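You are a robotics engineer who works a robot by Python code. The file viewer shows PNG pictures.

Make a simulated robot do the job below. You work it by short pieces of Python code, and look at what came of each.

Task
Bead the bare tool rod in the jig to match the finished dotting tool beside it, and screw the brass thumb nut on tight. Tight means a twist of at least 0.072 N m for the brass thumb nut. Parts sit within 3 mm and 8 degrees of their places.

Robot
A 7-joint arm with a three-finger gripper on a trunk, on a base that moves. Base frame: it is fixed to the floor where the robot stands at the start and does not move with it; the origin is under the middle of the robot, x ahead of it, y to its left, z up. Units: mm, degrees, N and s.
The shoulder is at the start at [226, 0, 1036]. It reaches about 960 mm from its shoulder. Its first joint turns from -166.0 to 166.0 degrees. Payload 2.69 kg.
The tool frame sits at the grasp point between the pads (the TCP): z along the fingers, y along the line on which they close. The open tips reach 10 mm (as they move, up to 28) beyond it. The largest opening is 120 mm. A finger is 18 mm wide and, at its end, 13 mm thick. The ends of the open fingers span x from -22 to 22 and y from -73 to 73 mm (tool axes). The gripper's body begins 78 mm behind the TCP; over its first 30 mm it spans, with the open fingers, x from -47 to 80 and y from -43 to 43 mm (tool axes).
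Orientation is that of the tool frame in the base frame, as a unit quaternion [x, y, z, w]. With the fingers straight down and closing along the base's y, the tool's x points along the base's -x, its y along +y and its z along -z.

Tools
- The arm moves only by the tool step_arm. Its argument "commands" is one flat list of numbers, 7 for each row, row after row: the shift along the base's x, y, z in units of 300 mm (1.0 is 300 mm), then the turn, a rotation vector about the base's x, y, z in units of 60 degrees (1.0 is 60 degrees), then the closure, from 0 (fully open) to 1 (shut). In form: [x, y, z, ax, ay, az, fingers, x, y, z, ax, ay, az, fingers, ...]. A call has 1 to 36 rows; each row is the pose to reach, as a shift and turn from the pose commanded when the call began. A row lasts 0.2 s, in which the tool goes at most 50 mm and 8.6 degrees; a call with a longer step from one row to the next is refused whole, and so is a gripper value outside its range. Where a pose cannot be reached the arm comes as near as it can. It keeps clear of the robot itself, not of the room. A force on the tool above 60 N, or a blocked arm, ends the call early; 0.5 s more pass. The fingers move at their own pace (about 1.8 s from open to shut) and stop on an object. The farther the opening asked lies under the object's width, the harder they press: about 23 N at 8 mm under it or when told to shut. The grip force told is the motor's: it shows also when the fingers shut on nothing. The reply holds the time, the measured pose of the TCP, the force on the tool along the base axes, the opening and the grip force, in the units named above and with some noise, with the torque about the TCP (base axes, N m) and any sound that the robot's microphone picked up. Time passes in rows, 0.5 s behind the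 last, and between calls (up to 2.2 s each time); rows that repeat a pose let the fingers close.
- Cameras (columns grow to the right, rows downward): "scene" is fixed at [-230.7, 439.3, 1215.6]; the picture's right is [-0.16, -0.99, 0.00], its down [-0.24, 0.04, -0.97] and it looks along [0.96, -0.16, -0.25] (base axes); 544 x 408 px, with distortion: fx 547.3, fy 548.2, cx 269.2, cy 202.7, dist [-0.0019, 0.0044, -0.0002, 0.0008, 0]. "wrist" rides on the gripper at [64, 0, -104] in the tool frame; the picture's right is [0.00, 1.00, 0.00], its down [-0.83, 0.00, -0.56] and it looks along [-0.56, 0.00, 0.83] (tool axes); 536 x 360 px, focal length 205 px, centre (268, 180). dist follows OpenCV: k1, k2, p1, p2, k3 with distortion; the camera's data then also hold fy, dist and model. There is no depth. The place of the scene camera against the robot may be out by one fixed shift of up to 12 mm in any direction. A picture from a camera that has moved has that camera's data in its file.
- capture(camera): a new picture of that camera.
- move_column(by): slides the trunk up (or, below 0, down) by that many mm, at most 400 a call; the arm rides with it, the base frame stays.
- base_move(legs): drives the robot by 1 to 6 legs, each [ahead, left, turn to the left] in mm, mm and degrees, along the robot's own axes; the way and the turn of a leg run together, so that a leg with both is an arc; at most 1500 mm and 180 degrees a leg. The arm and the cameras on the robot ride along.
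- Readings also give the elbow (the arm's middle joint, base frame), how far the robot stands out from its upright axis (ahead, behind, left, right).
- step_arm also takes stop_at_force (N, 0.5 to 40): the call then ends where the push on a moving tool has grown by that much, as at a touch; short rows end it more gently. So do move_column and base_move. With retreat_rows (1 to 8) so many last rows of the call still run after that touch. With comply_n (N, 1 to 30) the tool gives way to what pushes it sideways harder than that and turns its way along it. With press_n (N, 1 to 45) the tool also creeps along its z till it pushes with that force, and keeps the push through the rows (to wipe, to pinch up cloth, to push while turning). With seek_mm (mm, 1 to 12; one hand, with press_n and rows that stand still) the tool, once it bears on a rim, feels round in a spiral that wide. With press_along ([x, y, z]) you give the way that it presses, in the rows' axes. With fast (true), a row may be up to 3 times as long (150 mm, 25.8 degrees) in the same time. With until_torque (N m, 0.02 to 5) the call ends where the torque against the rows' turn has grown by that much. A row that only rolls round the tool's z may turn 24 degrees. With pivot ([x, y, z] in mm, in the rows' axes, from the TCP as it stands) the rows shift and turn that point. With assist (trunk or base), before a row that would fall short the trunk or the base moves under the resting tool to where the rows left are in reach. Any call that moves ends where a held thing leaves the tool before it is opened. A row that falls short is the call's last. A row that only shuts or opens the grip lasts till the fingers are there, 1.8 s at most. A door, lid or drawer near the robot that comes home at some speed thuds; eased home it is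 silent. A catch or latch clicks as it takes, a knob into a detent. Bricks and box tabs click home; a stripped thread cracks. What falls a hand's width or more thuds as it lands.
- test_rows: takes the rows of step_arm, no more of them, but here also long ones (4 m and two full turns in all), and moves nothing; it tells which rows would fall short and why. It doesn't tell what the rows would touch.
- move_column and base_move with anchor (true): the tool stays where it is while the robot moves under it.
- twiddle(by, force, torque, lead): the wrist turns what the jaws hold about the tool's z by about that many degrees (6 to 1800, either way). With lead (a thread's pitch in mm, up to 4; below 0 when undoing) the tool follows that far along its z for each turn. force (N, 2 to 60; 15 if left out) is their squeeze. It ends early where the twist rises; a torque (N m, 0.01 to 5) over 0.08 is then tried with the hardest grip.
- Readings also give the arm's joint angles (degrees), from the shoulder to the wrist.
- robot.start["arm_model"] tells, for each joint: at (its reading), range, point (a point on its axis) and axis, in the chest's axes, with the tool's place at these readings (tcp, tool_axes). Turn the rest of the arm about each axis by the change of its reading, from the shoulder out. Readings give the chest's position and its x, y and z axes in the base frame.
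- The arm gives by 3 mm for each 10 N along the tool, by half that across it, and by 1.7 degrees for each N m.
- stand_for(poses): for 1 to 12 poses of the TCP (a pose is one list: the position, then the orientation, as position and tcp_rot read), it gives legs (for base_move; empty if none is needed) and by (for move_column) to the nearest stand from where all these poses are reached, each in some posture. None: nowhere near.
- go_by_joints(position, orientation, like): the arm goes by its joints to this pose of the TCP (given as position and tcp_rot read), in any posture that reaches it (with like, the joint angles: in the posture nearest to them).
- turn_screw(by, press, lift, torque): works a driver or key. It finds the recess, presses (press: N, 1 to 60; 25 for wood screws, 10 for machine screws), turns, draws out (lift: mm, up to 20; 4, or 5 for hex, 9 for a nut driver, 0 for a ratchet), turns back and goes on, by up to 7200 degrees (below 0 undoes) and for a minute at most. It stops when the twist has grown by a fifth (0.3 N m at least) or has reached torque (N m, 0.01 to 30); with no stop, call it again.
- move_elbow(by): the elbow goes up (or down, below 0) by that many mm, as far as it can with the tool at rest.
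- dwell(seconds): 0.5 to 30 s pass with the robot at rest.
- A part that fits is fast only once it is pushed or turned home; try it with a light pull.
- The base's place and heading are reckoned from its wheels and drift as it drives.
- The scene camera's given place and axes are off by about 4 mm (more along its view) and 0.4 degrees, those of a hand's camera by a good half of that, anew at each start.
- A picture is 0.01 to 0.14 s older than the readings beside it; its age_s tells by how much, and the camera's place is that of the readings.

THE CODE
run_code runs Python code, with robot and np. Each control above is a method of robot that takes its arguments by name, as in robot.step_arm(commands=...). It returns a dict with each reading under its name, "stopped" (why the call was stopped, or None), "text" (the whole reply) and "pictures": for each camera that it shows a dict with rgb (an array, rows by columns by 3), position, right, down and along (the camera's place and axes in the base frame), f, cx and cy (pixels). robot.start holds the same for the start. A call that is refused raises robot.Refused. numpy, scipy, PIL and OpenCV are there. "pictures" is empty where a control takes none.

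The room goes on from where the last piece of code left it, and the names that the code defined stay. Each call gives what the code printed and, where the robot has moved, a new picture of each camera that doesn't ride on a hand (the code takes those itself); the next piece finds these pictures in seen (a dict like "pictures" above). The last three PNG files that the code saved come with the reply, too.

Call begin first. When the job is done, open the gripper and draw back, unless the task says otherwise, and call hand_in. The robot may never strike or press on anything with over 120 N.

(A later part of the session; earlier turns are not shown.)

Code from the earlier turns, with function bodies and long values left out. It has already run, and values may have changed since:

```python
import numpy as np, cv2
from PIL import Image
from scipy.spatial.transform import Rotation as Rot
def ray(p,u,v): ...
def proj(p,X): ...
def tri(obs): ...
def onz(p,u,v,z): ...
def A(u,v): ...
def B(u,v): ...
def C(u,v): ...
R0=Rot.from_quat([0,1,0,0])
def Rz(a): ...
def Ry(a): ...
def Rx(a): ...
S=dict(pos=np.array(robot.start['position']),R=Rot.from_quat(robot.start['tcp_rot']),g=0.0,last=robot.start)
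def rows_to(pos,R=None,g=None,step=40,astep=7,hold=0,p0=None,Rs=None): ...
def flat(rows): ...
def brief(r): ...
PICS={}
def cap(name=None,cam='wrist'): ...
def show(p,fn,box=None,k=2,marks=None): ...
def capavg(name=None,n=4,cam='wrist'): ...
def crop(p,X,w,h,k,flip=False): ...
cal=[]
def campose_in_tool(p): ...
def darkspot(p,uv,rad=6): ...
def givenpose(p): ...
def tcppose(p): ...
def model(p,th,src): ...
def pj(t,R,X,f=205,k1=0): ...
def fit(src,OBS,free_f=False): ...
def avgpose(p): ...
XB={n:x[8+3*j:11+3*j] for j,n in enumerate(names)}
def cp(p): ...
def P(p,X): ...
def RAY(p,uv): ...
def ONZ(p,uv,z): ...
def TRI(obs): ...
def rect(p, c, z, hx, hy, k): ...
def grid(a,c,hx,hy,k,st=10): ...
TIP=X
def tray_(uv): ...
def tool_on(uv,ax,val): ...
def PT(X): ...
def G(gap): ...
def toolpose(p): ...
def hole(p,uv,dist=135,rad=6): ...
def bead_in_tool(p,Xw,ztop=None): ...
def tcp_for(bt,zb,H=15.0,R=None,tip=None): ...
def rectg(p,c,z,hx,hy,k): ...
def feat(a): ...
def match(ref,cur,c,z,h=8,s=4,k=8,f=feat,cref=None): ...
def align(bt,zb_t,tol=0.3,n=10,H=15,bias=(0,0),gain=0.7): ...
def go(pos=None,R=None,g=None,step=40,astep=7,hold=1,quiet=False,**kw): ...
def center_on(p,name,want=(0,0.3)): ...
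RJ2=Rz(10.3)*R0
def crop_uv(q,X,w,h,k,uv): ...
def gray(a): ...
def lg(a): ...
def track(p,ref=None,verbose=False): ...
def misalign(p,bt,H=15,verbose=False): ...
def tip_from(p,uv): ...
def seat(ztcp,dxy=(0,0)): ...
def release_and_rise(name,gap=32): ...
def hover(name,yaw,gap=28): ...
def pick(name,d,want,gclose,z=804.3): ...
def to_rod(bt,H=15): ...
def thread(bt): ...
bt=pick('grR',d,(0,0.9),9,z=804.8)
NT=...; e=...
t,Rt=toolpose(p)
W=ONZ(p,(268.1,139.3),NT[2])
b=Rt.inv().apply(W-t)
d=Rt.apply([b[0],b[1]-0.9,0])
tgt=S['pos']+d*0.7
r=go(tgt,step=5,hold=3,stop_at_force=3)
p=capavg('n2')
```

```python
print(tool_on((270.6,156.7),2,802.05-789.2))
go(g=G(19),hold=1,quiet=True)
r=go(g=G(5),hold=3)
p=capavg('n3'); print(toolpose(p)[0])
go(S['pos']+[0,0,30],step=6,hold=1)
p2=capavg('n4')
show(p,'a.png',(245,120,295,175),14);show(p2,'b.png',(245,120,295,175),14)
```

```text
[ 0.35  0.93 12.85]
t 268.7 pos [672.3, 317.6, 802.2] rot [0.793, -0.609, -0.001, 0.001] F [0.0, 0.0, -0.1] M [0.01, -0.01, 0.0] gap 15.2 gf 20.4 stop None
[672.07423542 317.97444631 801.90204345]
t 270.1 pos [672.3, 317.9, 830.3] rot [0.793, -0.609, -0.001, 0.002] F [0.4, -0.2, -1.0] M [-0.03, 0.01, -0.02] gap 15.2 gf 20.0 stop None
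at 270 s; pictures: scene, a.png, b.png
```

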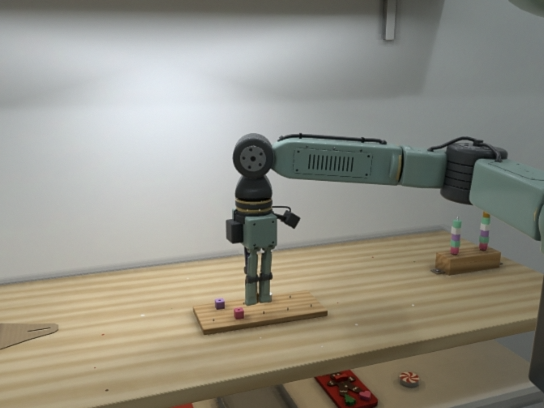

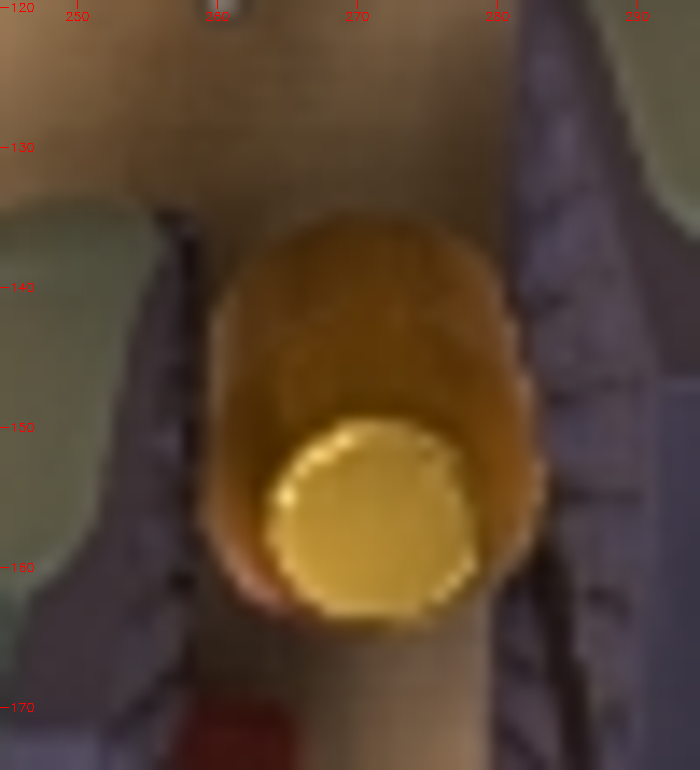

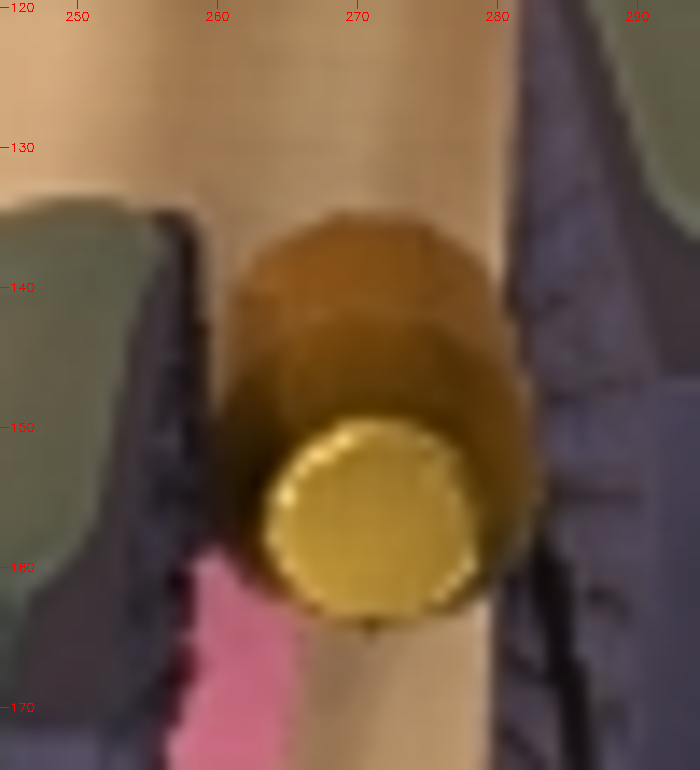

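```python
HN=17.3
bt=tool_on((271.0,156.7),2,12.8); print(bt)
p=to_rod(bt,HN)
p,ok=align(bt,TIP[2]+3,tol=0.4,n=8,H=HN)
r=go(S['pos']+[0,0,-11],step=0.6,hold=2,stop_at_force=2.5)
p=capavg('n5'); print(misalign(p,bt,HN),S['pos'])
show(p,'b.png',(220,90,320,190),8)
print(r['text'])
```

```text
[ 0.37  1.18 12.8 ]
t 276.6 pos [855.1, -163.6, 942.6] rot [-0.09, 0.996, -0.001, -0.001] F [0.0, -0.4, 0.1] M [-0.04, -0.03, 0.01] gap 15.2 gf 20.0 stop None
(array([3.3950079 , 0.91571145]), np.float64(911.7798956724644), 4, array([ 0.52645952, -0.02949987,  0.81586947]))
t 278.2 pos [857.3, -162.8, 917.6] rot [-0.09, 0.996, 0.0, -0.001] F [0.0, 0.2, -1.3] M [0.02, -0.01, 0.02] gap 15.2 gf 20.3 stop None
 it 0 err [0.93 0.71] zb 886.9 q 4 cmd [ 857.43 -161.34  919.62]
 it 1 err [ 0.56 -0.75] zb 888.26 q 4 cmd [ 858.08 -160.85  920.75]
 it 2 err [-0.3   0.48] zb 888.17 q 4 cmd [ 858.47 -161.37  920.75]
 it 3 err [-0.31  0.44] zb 888.21 q 4 cmd [ 858.25 -161.03  920.75]
 it 4 err [-0.43 -0.62] zb 888.33 q 4 cmd [ 858.03 -160.73  920.75]
 it 5 err [-0.19  0.42] zb 888.21 q 4 cmd [ 857.73 -161.16  920.75]
 it 6 err [-0.15  0.39] zb 888.21 q 4 cmd [ 857.6  -160.86  920.75]
 it 7 err [ 0.2  -0.32] zb 888.41 q 4 cmd [ 857.49 -160.59  920.75]
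t 288.2 pos [857.2, -160.9, 909.7] rot [-0.09, 0.996, 0.0, 0.0] F [-0.1, -0.2, -1.0] M [0.0, -0.05, 0.01] gap 15.2 gf 19.7 stop None
(array([-0.29676847, -0.62046506]), np.float64(877.5988937391571), 4, array([-0.24003533,  1.28477874,  2.15348088])) [ 857.49386069 -160.58682223  909.75400976]
clock: 288.2
position: [857.2, -160.9, 909.7]
tcp_rot: [-0.09, 0.996, 0.0, 0.0]
force: [-0.1, -0.2, -1.0]
mean force: [0.15, -0.14, 0.05]
moment: [0.0, -0.05, 0.01]
finger_gap: 15.2
gripper_force: 19.7
joint angles: [44.4, 98.8, -86.9, 59.3, 96.1, -97.2, 5.2]
elbow: [502.6, -224.0, 1093.1]
joints allow a turn about the tool's z of: [170.0, -170.0]
trunk travel left (down, up): [-616.0, -3.0]
robot x, y, heading: [0.3, -0.5, 0.0]
stands out: [907.0, 306.0, 306.0, 306.0]
chest position: [125.8, -0.3, 1038.8]
chest axes: [[1.0, 0.0, 0.0], [0.0, 1.0, 0.0], [0.0, 0.0, 1.0]]
at 288 s; pictures: scene, a.png, b.png
```

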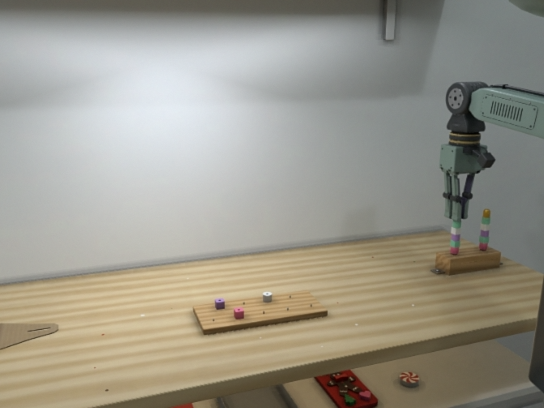

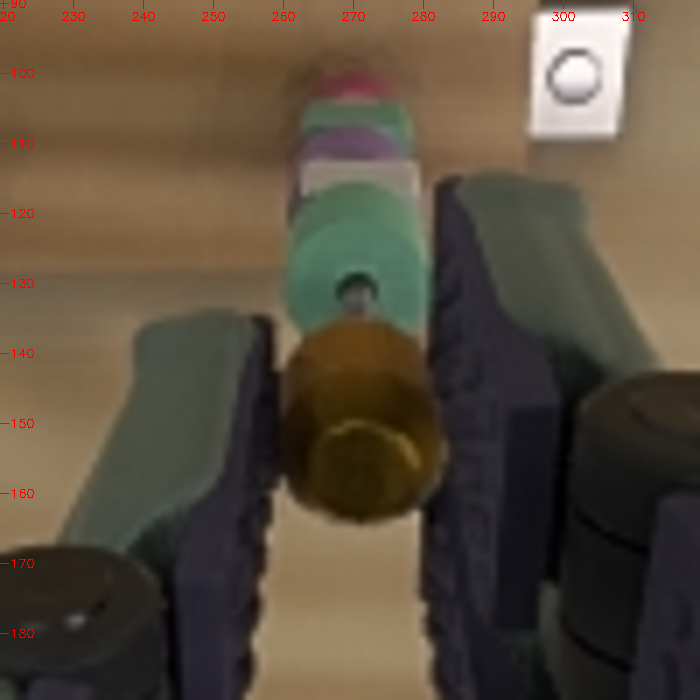

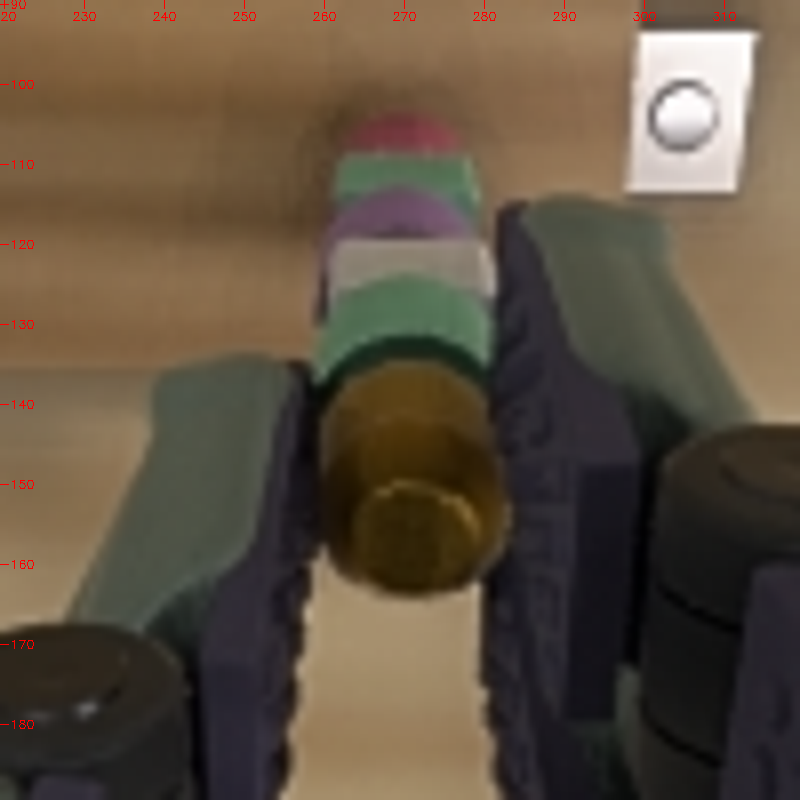

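```python
r=go(S['pos']+[0,-0.2,-5],step=0.25,hold=3,stop_at_force=2.5)
p=capavg('n6'); print(misalign(p,bt,HN),S['pos'],toolpose(p)[0])
show(p,'b.png',(220,90,320,190),8)
r=robot.dwell(seconds=2); print(r['text'])
```

```text
t 290.0 pos [857.3, -160.9, 910.1] rot [-0.09, 0.996, -0.001, -0.001] F [0.6, -0.5, -0.3] M [-0.04, 0.0, -0.02] gap 15.2 gf 19.6 stop stopped in row 6: the force on the tool changed by as much as was asked; the commanded pose now lies on the row's line, as far along as the tool got
(array([-0.36267756, -0.65908971]), np.float64(878.0375888957595), 4, array([-0.54069324, -0.00609324,  1.97109613])) [ 857.49386069 -160.58682223  909.75400976] [ 857.31216559 -161.28027637  910.1077878 ]
clock: 292.0
position: [857.2, -161.1, 910.8]
tcp_rot: [-0.09, 0.996, -0.002, 0.0]
force: [0.9, -2.5, -0.7]
mean force: [0.83, -1.28, -1.52]
moment: [-0.19, -0.07, 0.01]
finger_gap: 15.2
gripper_force: 20.5
joint angles: [44.5, 98.9, -86.8, 59.7, 95.9, -97.3, 5.5]
elbow: [501.9, -224.3, 1093.7]
trunk travel left (down, up): [-616.0, -3.0]
robot x, y, heading: [0.3, -0.5, 0.0]
stands out: [906.0, 306.0, 306.0, 306.0]
chest position: [125.9, -0.4, 1038.7]
chest axes: [[1.0, 0.0, -0.0001], [0.0, 1.0, 0.0001], [0.0001, -0.0001, 1.0]]
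at 292 s; pictures: scene, b.png
```

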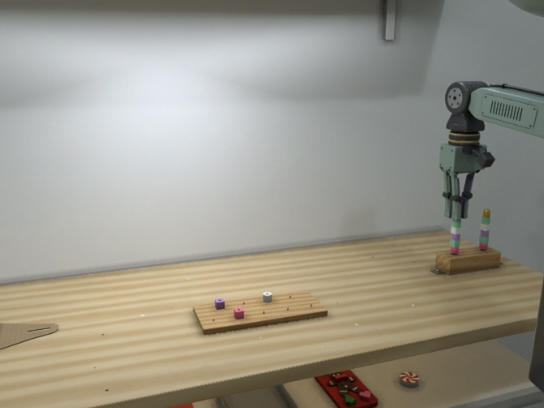

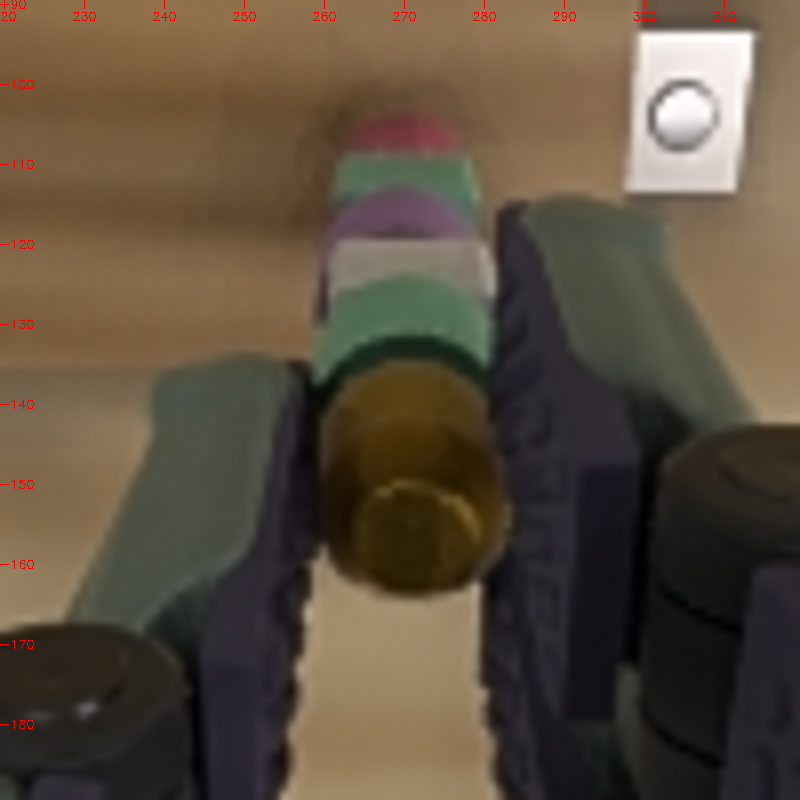

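```python
def rd(n=5):
    F=[];Mo=[]
    for _ in range(n):
        r=robot.dwell(seconds=0.5); F.append(r['force']); Mo.append(r['moment'])
    S['last']=r
    print('pos',r['position'],r['tcp_rot'],'F',np.mean(F,0).round(2),'M',np.mean(Mo,0).round(3),'sdM',np.std(Mo,0).round(3),'gap',r['finger_gap'])
    return r
rd(6)
p=capavg('n7'); show(p,'a.png',(235,100,305,180),11)
sc=capavg('s',n=6,cam='scene'); show(sc,'b.png',(440,195,500,265),14)
```

```text
pos [857.2, -161.1, 911.0] [-0.09, 0.996, -0.003, -0.001] F [ 0.32 -1.47 -1.27] M [-0.168 -0.075 -0.002] sdM [0.015 0.02  0.016] gap 15.2
at 295 s; pictures: scene, a.png, b.png
```

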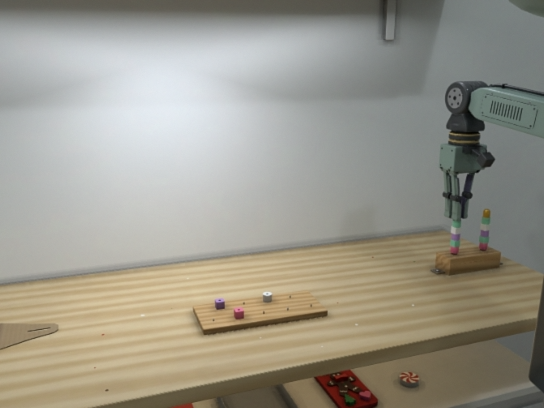

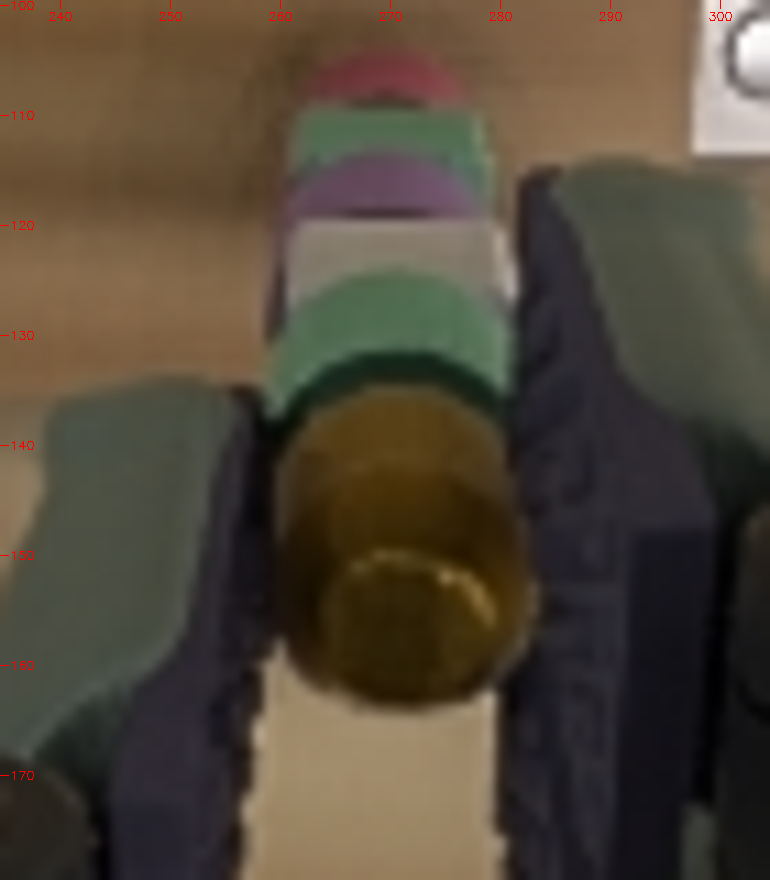

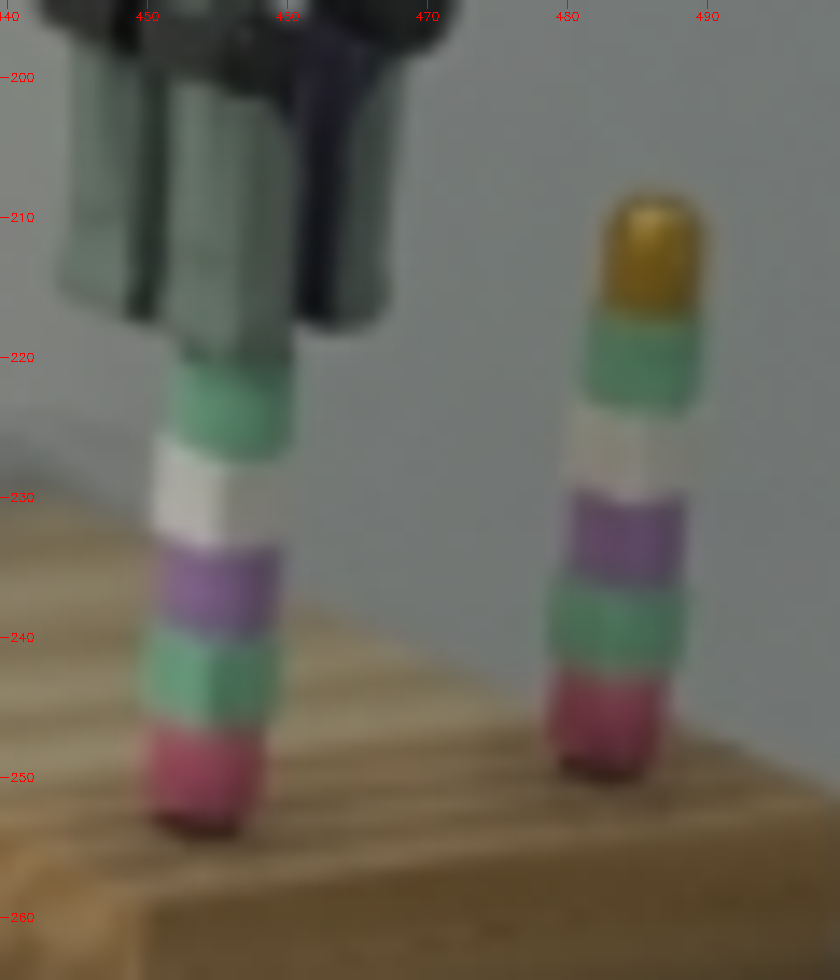

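```python
def roll(deg,step=12,**kw):
    n=int(np.ceil(abs(deg)/step))
    rows=[[0,0,0,0,0,-deg*k/n/60,S['g']] for k in range(1,n+1)]
    rows+=[rows[-1]]*2
    r=robot.step_arm(commands=flat(rows),**kw)
    S['last']=r; S['pos']=np.array(r['position']); S['R']=Rot.from_quat(r['tcp_rot'])
    print(r['text']); return r
def yaw_of(r): 
    y=Rot.from_quat(r['tcp_rot']).apply([0,1,0]); return np.degrees(np.arctan2(-y[0],y[1]))
pv=RJ2.apply([0.2,0.9,0])
r=roll(90,step=9,press_n=2,until_torque=0.09,pivot=[float(pv[0]),float(pv[1]),0.0])
print(yaw_of(r)); rd(4)
p=capavg('n8'); show(p,'a.png',(215,90,325,190),8)
```

```text
clock: 297.6
position: [855.7, -159.7, 908.8]
tcp_rot: [0.641, 0.768, 0.001, 0.002]
force: [0.9, -0.2, 3.3]
mean force: [0.75, 0.08, 2.73]
moment: [0.0, -0.08, 0.02]
finger_gap: 15.2
gripper_force: 20.2
joint angles: [44.8, 96.8, -83.4, 60.6, 92.6, -98.7, 96.3]
elbow: [504.4, -226.5, 1085.2]
joints allow a turn about the tool's z of: [70.0, -260.0]
trunk travel left (down, up): [-616.0, -3.0]
robot x, y, heading: [0.3, -0.5, 0.0]
stands out: [901.0, 306.0, 306.0, 306.0]
chest position: [125.7, -0.3, 1038.8]
chest axes: [[1.0, 0.0, 0.0002], [0.0, 1.0, 0.0], [-0.0002, 0.0, 1.0]]
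-79.69893290107801
pos [855.7, -159.7, 908.8] [0.64, 0.768, 0.001, 0.002] F [ 0.55 -0.05  2.6 ] M [ 0.005 -0.042  0.005] sdM [0.011 0.015 0.025] gap 15.2
at 300 s; pictures: scene, a.png
```

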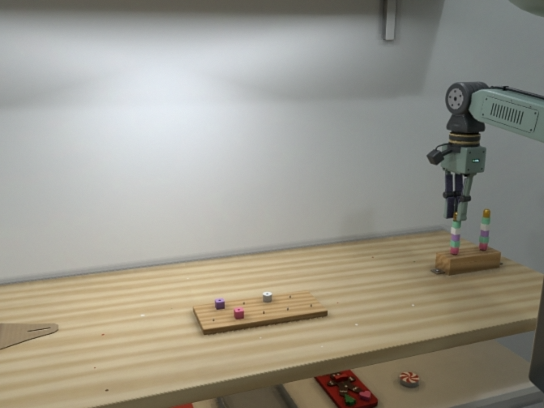

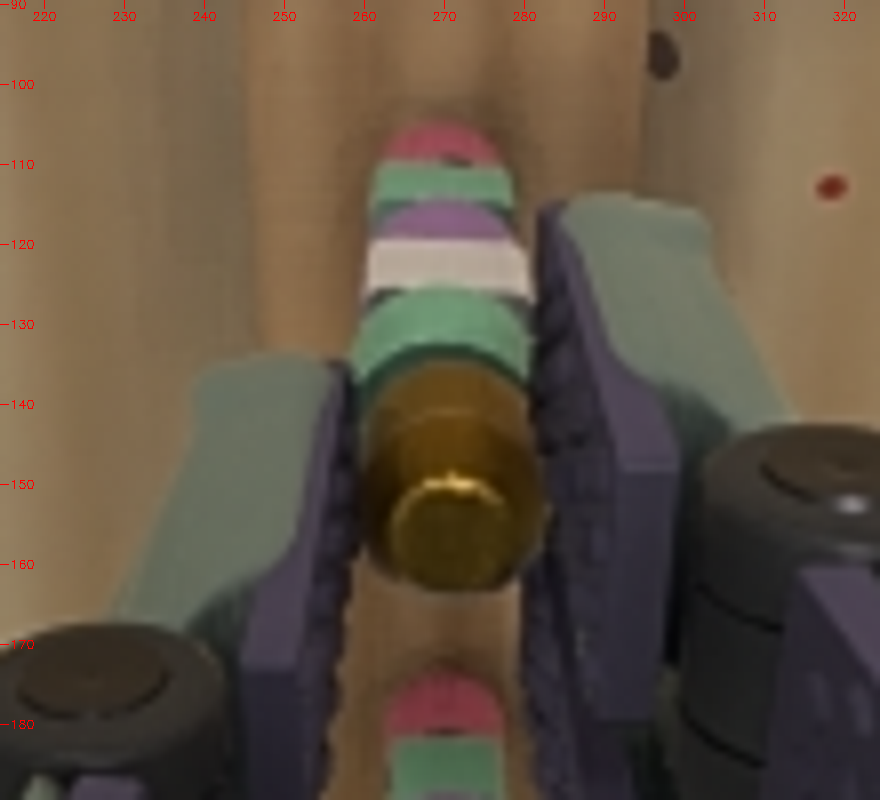

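```python
pv=S['R'].apply([0.2,0.9,0])
r=roll(55,step=7,press_n=2,until_torque=0.08,pivot=[float(pv[0]),float(pv[1]),0.0])
print(yaw_of(r)); rd(4)
p=capavg('n9'); show(p,'a.png',(215,90,325,190),8)
r=go(S['pos']+[0,0,2.5],step=0.3,hold=2,stop_at_force=5); print(r['text'])
rd(3)
```

```text
clock: 302.0
position: [856.0, -159.4, 908.7]
tcp_rot: [0.923, 0.385, 0.001, -0.001]
force: [1.4, -0.8, 1.5]
mean force: [1.02, -0.12, 2.52]
moment: [-0.04, -0.11, -0.03]
finger_gap: 15.2
gripper_force: 19.5
joint angles: [44.3, 95.4, -81.0, 60.1, 90.3, -100.4, 150.8]
elbow: [507.6, -224.7, 1077.1]
joints allow a turn about the tool's z of: [20.0, -320.0]
trunk travel left (down, up): [-616.0, -3.0]
robot x, y, heading: [0.3, -0.5, 0.0]
stands out: [925.0, 306.0, 306.0, 306.0]
chest position: [125.7, -0.3, 1038.8]
chest axes: [[1.0, 0.0, 0.0001], [0.0, 1.0, 0.0], [-0.0001, 0.0, 1.0]]
-134.71611920597246
pos [855.9, -159.2, 908.7] [0.922, 0.386, 0.0, 0.0] F [ 1.08 -0.35  2.5 ] M [-0.045 -0.112  0.01 ] sdM [0.015 0.018 0.027] gap 15.2
t 306.4 pos [857.8, -159.1, 909.9] rot [0.922, 0.387, -0.001, 0.002] F [0.8, -0.2, -1.2] M [-0.09, 0.03, -0.01] gap 15.2 gf 19.9 stop None
clock: 306.4
position: [857.8, -159.1, 909.9]
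tcp_rot: [0.922, 0.387, -0.001, 0.002]
force: [0.8, -0.2, -1.2]
mean force: [-0.04, -0.92, -1.39]
moment: [-0.09, 0.03, -0.01]
finger_gap: 15.2
gripper_force: 19.9
joint angles: [44.0, 95.6, -81.0, 59.8, 90.2, -100.7, 150.7]
elbow: [503.9, -224.0, 1079.8]
joints allow a turn about the tool's z of: [20.0, -320.0]
trunk travel left (down, up): [-616.0, -3.0]
robot x, y, heading: [0.3, -0.5, 0.0]
stands out: [926.0, 306.0, 306.0, 306.0]
chest position: [125.9, -0.3, 1038.7]
chest axes: [[1.0, 0.0, -0.0001], [0.0, 1.0, 0.0001], [0.0001, -0.0001, 1.0]]
pos [857.8, -159.1, 910.0] [0.922, 0.387, 0.0, 0.001] F [-0.17 -0.87 -1.03] M [-0.07  -0.007 -0.003] sdM [0.008 0.024 0.024] gap 15.2
at 308 s; pictures: scene, a.png
```

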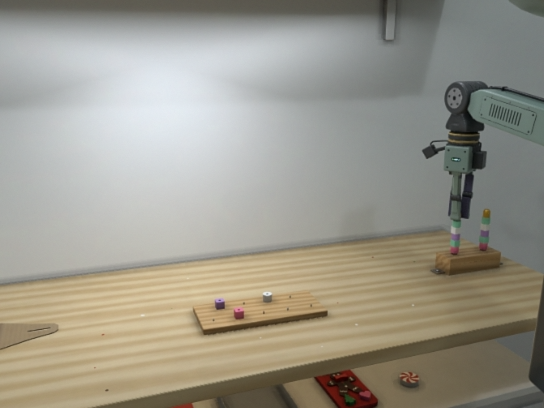

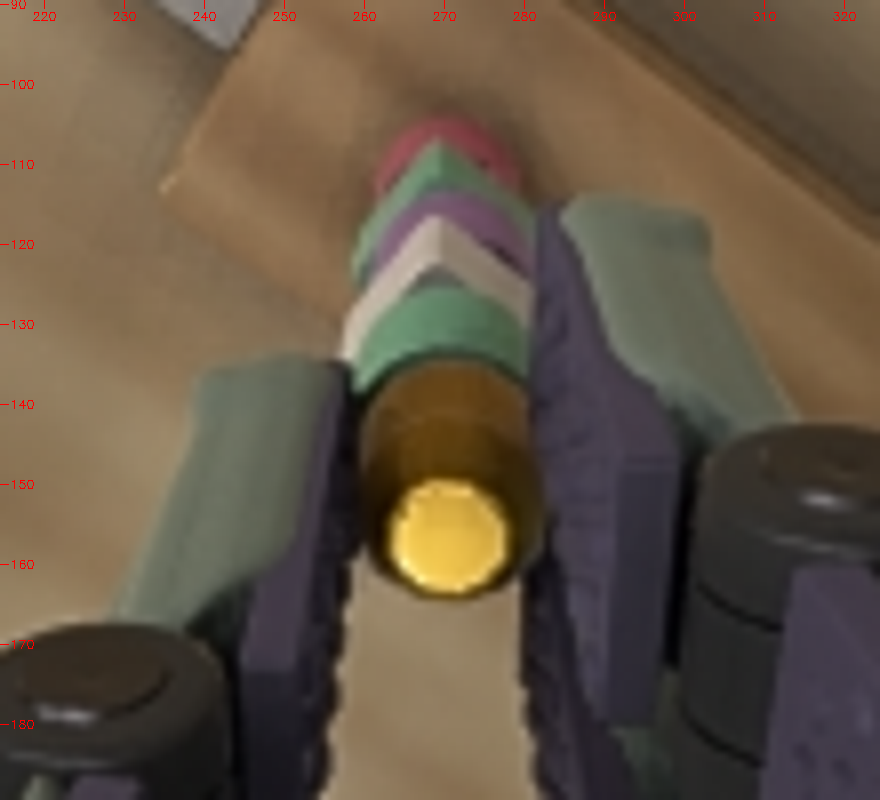

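```python
go(g=G(26),hold=2)
S['pos']=np.array(S['last']['position']); S['R']=Rot.from_quat(S['last']['tcp_rot'])
go((857.0,-160.3,912),R=RJ2,hold=3)
p=capavg('n10'); print(misalign(p,np.array([0,0.6,12.8]),HN)); show(p,'a.png',(215,90,325,190),8,marks=[PT((0,0.6,15))])
sc=capavg('s',n=6,cam='scene'); show(sc,'b.png',(440,195,500,265),14)
```

```text
t 308.9 pos [857.7, -159.1, 910.1] rot [0.922, 0.387, 0.0, 0.001] F [0.2, 1.0, 0.2] M [-0.02, -0.01, 0.0] gap 26.5 gf 0.2 stop None
t 313.8 pos [854.8, -160.5, 910.0] rot [-0.089, 0.996, 0.001, 0.001] F [0.2, 0.0, -0.7] M [-0.02, -0.01, 0.0] gap 26.5 gf 0.1 stop None
(array([ 2.08994333, -1.49346977]), np.float64(880.0573608152921), 4, array([ 0.65501933, -0.32625668,  0.75914627]))
at 314 s; pictures: scene, a.png, b.png
```

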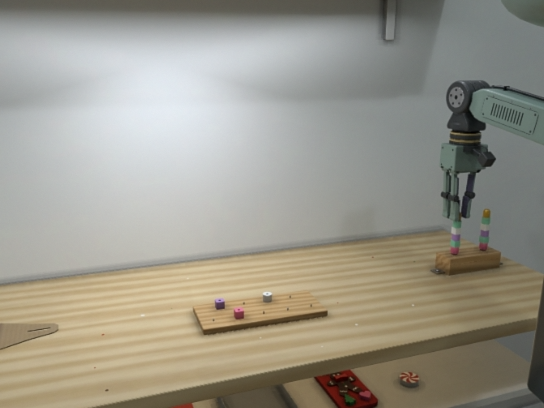

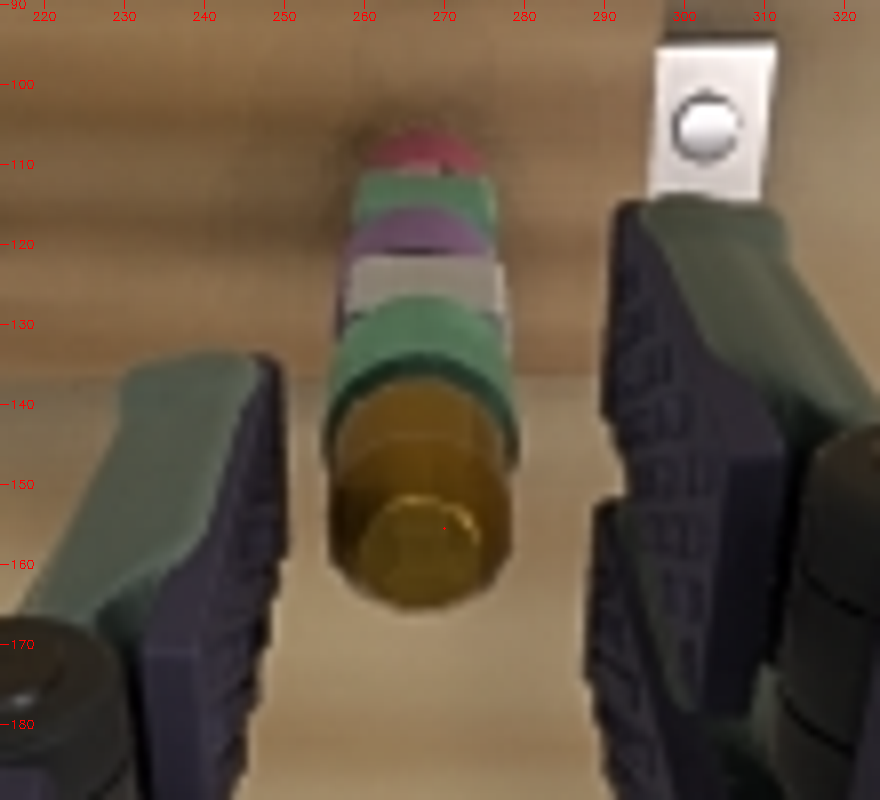

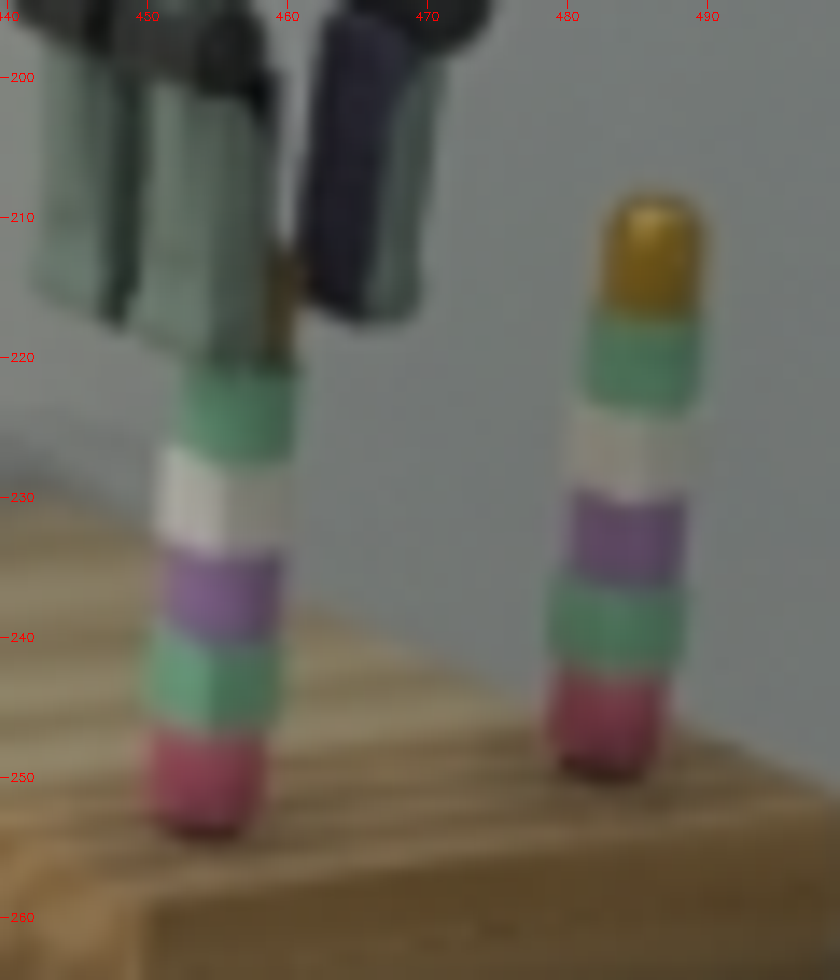

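```python
btn=np.array([0,0.6,12.8])
go(S['pos']+[1.8,-1.2,1.2],hold=2)
p,ok=align(btn,881.3,tol=0.6,n=6,H=HN,gain=0.6)
print(S['last']['position'])
r=robot.twiddle(by=360,force=8,lead=0.5); S['last']=r
print(r['text'])
p=capavg('n11'); show(p,'a.png',(215,90,325,190),8)
```

```text
t 315.3 pos [857.8, -162.4, 912.8] rot [-0.089, 0.996, 0.001, 0.001] F [-0.3, -0.1, -0.6] M [-0.03, -0.01, -0.04] gap 26.5 gf 0.1 stop None
 it 0 err [-0.17  0.08] zb 882.13 q 4 cmd [ 858.8 -161.5  913.2]
[857.8, -162.4, 912.8]
clock: 356.1
position: [857.6, -161.1, 912.7]
tcp_rot: [0.423, 0.906, -0.002, -0.001]
force: [0.0, -1.0, -0.4]
mean force: [0.22, 0.06, 0.13]
moment: [-0.03, -0.04, 0.0]
finger_gap: 24.5
gripper_force: 0.0
joint angles: [38.8, 83.2, -56.6, 58.8, 64.9, -114.3, 62.4]
elbow: [524.4, -204.0, 1013.1]
trunk travel left (down, up): [-610.0, 3.0]
robot x, y, heading: [0.3, -0.5, 0.0]
stands out: [907.0, 306.0, 306.0, 306.0]
chest position: [125.6, 0.0, 1038.9]
chest axes: [[1.0, 0.0, 0.0], [0.0, 1.0, 0.0], [0.0, 0.0, 1.0]]
fingers rolled: 360.0
strokes: 7
at 356 s; pictures: scene, a.png
```

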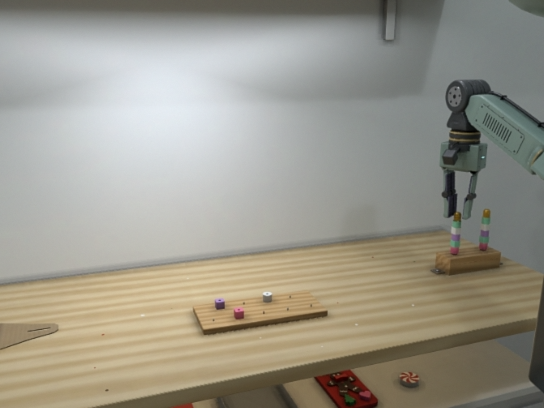

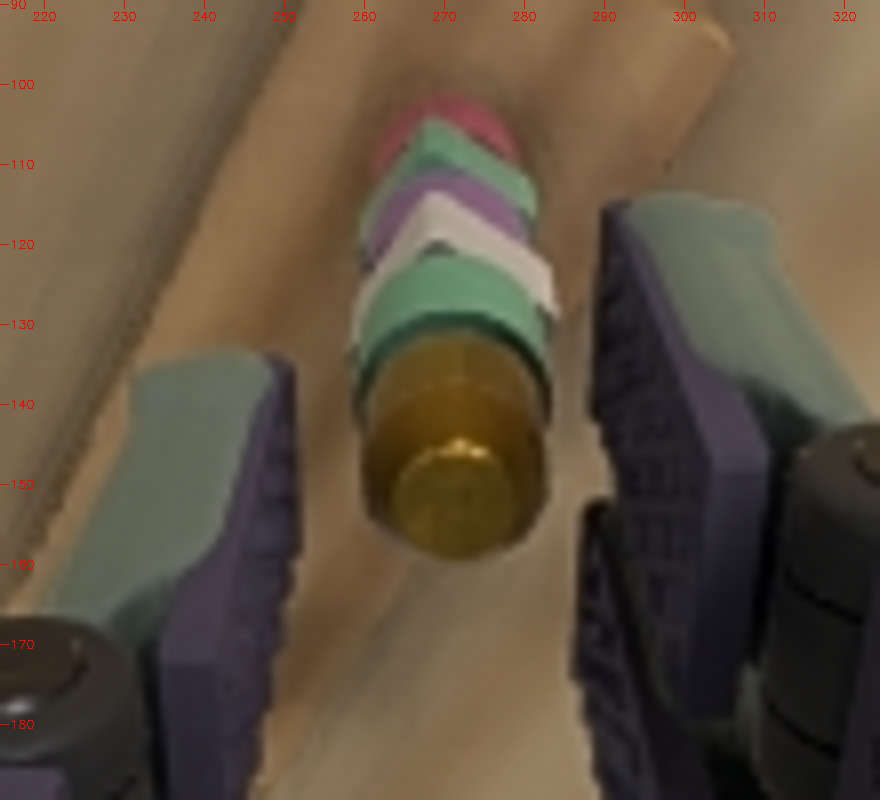

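```python
def resync():
    S['pos']=np.array(S['last']['position']); S['R']=Rot.from_quat(S['last']['tcp_rot']); S['g']=G(26)
r=robot.move_elbow(by=70); S['last']=r; print(r['text']); resync()
go(R=RJ2,hold=3)
p,ok=align(btn,881.0,tol=0.6,n=6,H=HN,gain=0.6)
show(p,'b.png',(215,90,325,190),8)
r=robot.twiddle(by=540,force=8,lead=0.5); S['last']=r
print(r['text'])
p=capavg('n12'); show(p,'a.png',(215,90,325,190),8)
```

```text
clock: 357.2
position: [858.5, -162.8, 914.2]
tcp_rot: [0.422, 0.907, -0.004, -0.002]
force: [0.5, -0.6, -0.6]
moment: [0.0, 0.03, -0.03]
finger_gap: 24.5
gripper_force: 0.1
joint angles: [43.6, 96.5, -81.2, 58.4, 90.8, -101.3, 65.4]
elbow: [511.9, -221.9, 1083.2]
trunk travel left (down, up): [-616.0, -3.0]
robot x, y, heading: [0.3, -0.5, 0.0]
stands out: [907.0, 306.0, 306.0, 306.0]
chest position: [126.1, 0.6, 1037.1]
chest axes: [[1.0, 0.0, -0.0002], [0.0, 1.0, 0.0], [0.0002, 0.0, 1.0]]
t 360.4 pos [857.7, -162.6, 913.7] rot [-0.088, 0.996, 0.002, 0.0] F [0.5, 0.1, 0.5] M [0.02, 0.0, 0.0] gap 26.2 gf 0.2 stop None
 it 0 err [-0.53  0.51] zb 882.08 q 4 cmd [ 858.5 -162.8  914.2]
 it 1 err [-0.45  0.51] zb 881.16 q 4 cmd [ 858.18 -162.49  913.44]
 it 2 err [0.49 0.22] zb 881.15 q 4 cmd [ 857.91 -162.18  913.44]
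clock: 390.7
position: [858.9, -161.2, 920.2]
tcp_rot: [0.977, 0.212, -0.002, -0.005]
force: [0.4, -0.6, 0.1]
mean force: [-0.5, 0.04, 0.62]
moment: [0.0, -0.01, 0.01]
finger_gap: 0.0
gripper_force: 18.4
joint angles: [39.5, 86.7, -60.1, 57.3, 70.4, -113.0, 168.5]
elbow: [525.4, -206.9, 1029.3]
trunk travel left (down, up): [-608.0, 5.0]
robot x, y, heading: [0.3, -0.5, 0.0]
stands out: [943.0, 306.0, 306.0, 306.0]
chest position: [126.1, -0.6, 1030.9]
chest axes: [[1.0, 0.0, 0.0], [0.0, 1.0, 0.0], [0.0, 0.0, 1.0]]
fingers rolled: 320.0
strokes: 3
stopped: the grip shut on nothing
at 391 s; pictures: scene, b.png, a.png
```

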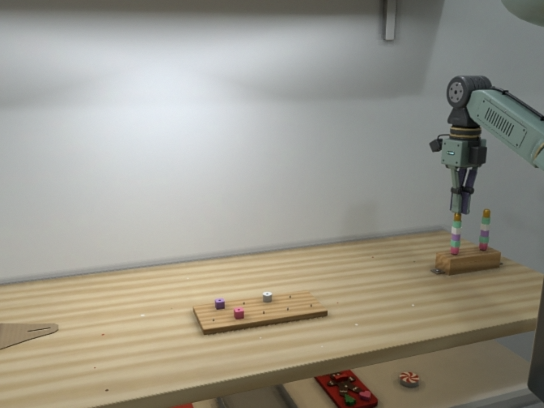

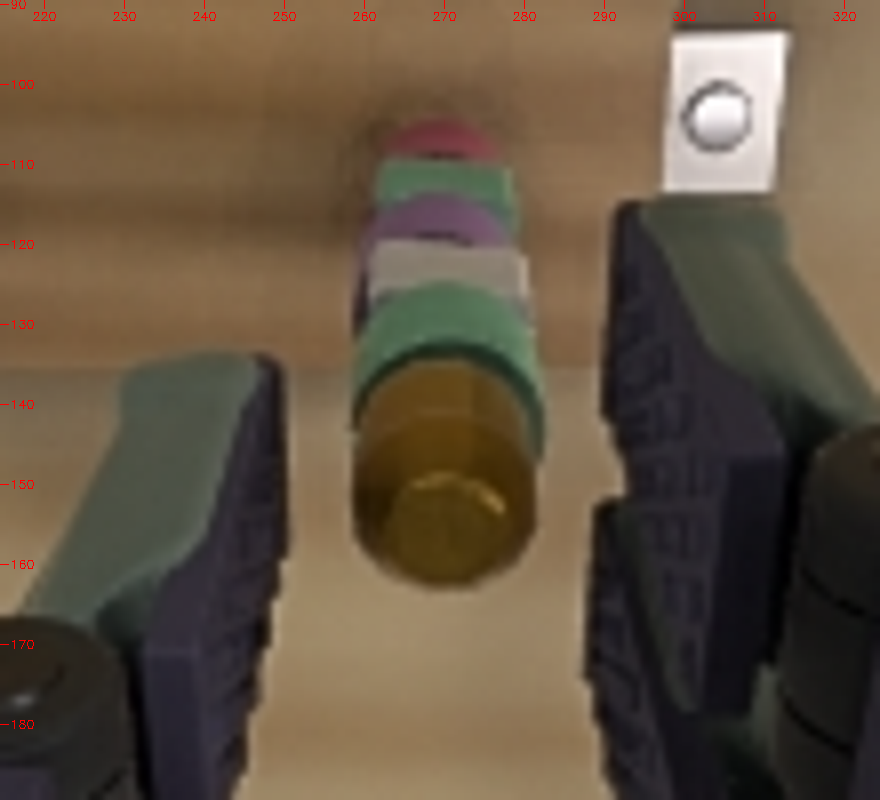

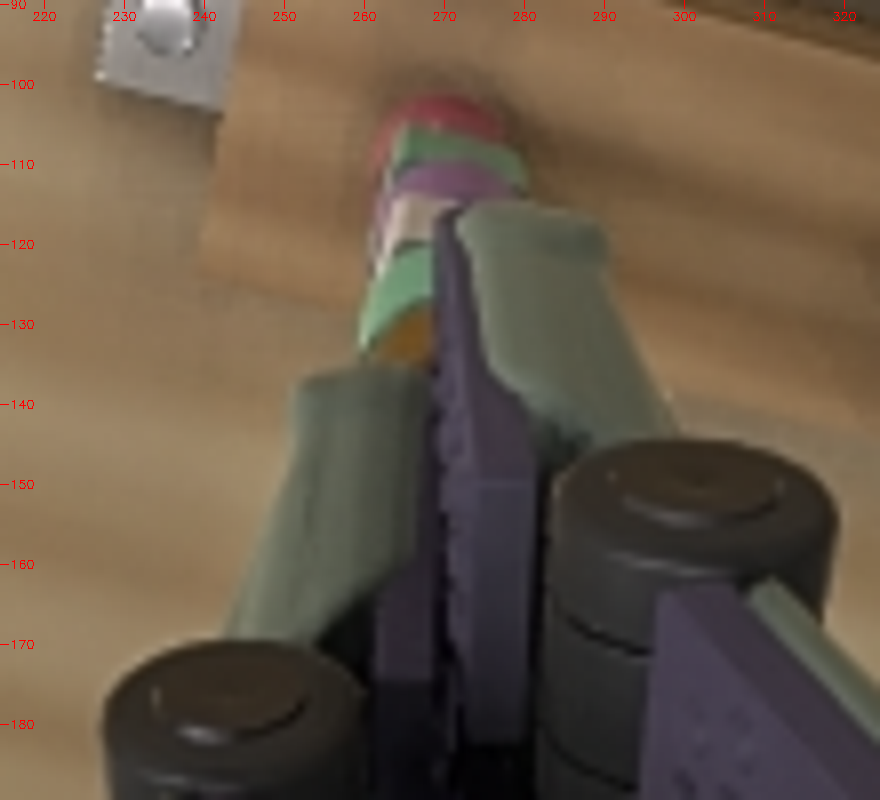

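```python
S['pos']=np.array(S['last']['position']); S['R']=Rot.from_quat(S['last']['tcp_rot']); S['g']=1.0
go(S['pos']+[0,0,12],step=4,hold=1)
go(g=G(50),hold=3)
r=robot.move_elbow(by=60); S['last']=r; brief(r)
S['pos']=np.array(r['position']); S['R']=Rot.from_quat(r['tcp_rot'])
go((857,-161,948),R=RJ2,hold=3)
p=capavg('st6'); show(p,'a.png',(150,70,330,190),6)
go((800,-195,948),g=0.0,hold=1)
go((785,-212,900),R=Rz(10.3)*Ry(-40)*R0,step=20,hold=3)
p=capavg('side1'); show(p,'b.png')
```

```text
t 391.6 pos [859.0, -159.6, 932.6] rot [0.977, 0.212, -0.002, -0.005] F [0.9, -0.8, -0.2] M [0.02, 0.01, 0.0] gap 0.0 gf 18.9 stop None
t 393.4 pos [859.1, -159.6, 932.5] rot [0.977, 0.212, -0.002, -0.005] F [0.0, -0.9, -0.2] M [-0.03, -0.03, 0.01] gap 50.2 gf 0.1 stop None
t 394.6 pos [859.4, -161.4, 932.8] rot [0.977, 0.212, -0.002, -0.005] F [1.2, -0.4, 0.0] M [-0.01, -0.02, -0.04] gap 50.2 gf 0.1 stop None
t 400.1 pos [854.8, -160.2, 948.1] rot [-0.09, 0.996, 0.0, -0.003] F [-0.6, 0.1, -0.8] M [0.02, -0.01, -0.05] gap 50.2 gf 0.0 stop None
t 401.2 pos [798.2, -195.5, 949.1] rot [-0.091, 0.996, 0.0, 0.001] F [0.0, 0.0, 0.6] M [0.0, 0.01, 0.01] gap 117.0 gf 0.1 stop None
t 403.0 pos [783.3, -211.5, 899.8] rot [-0.084, 0.936, 0.032, 0.34] F [0.2, 0.4, 0.2] M [0.01, 0.03, -0.01] gap 120.2 gf 0.1 stop None
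at 403 s; pictures: scene, a.png, b.png
```

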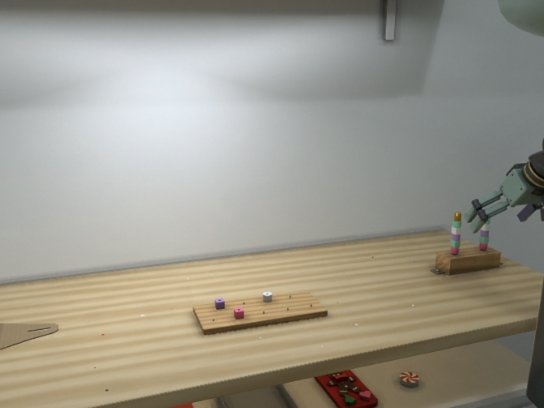

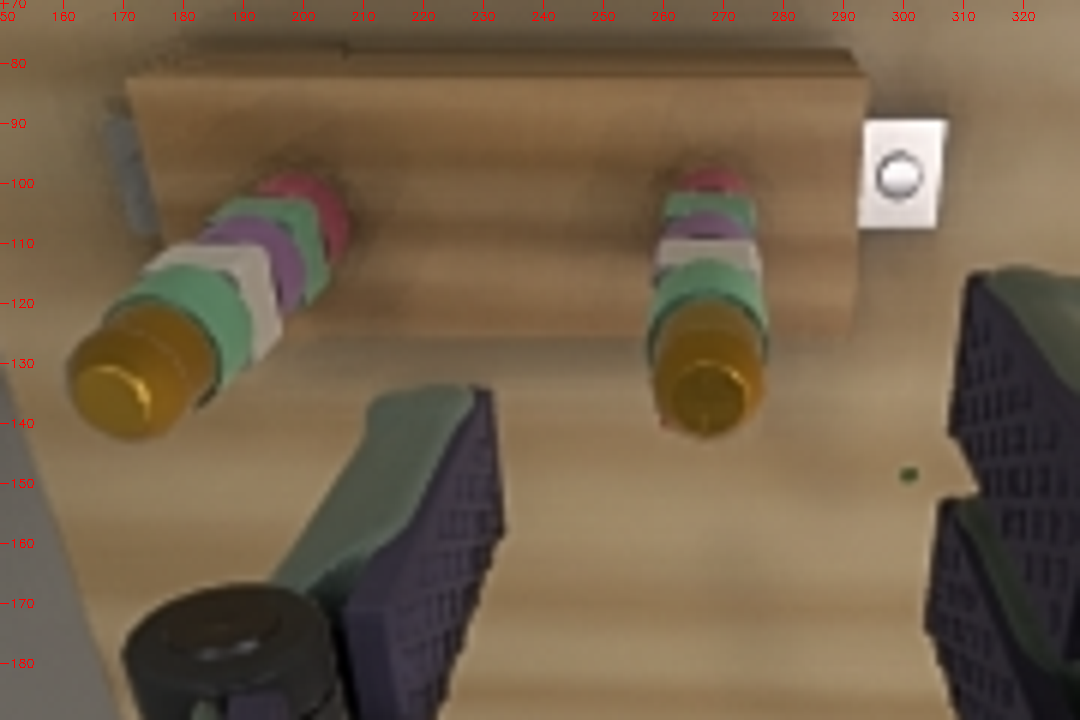

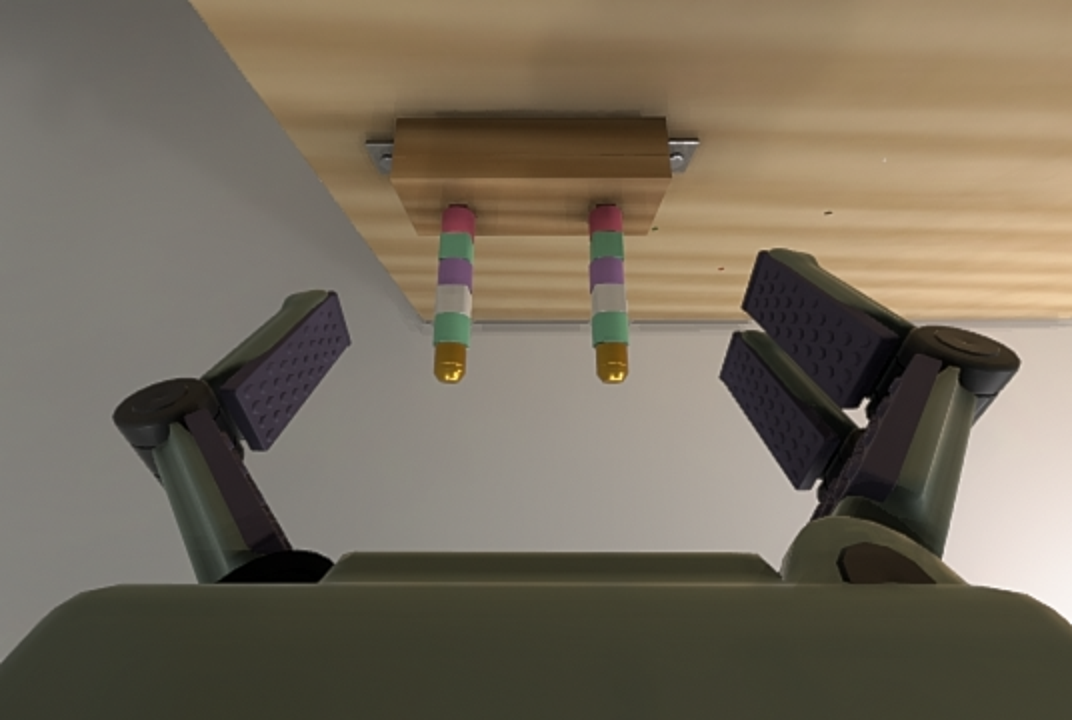

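```python
def side_cmp(p,fn):
    a=Image.fromarray(p['rgb']).crop((205,95,330,200)).rotate(180).resize((1250,1050),Image.LANCZOS); a.save(fn)
side_cmp(p,'a.png')
def vrect(p,c,z0,z1,hy,k):
    ax=RJ2.apply([0,1,0]); ii,jj=np.mgrid[0:int((z1-z0)*k),0:int(2*hy*k)]
    X=np.array([c[0],c[1],0])+((hy-(jj+.5)/k)[...,None])*ax; X[...,2]=z1-(ii+.5)/k
    uv=P(p,X.reshape(-1,3)).reshape(*ii.shape,2).astype(np.float32)
    a=cv2.remap(p['rgb'],uv[...,0],uv[...,1],cv2.INTER_CUBIC)
    for z in range(int(z0),int(z1),5):
        i=int((z1-z)*k); cv2.line(a,(0,i),(12,i),(255,0,0),1); cv2.putText(a,str(z),(14,i+4),0,0.4,(255,0,0),1)
    return a
Image.fromarray(np.hstack([vrect(p,c,860,905,16,18) for c in ((857,-160.8),(871.5,-239.4))])).save('b.png')
print(S['last']['joint angles'],S['last']['elbow'])
```

```text
[83.0, 83.1, -76.4, 108.6, 78.0, -66.3, 15.0] [302.4, -351.2, 990.9]
at 403 s; pictures: a.png, b.png
```

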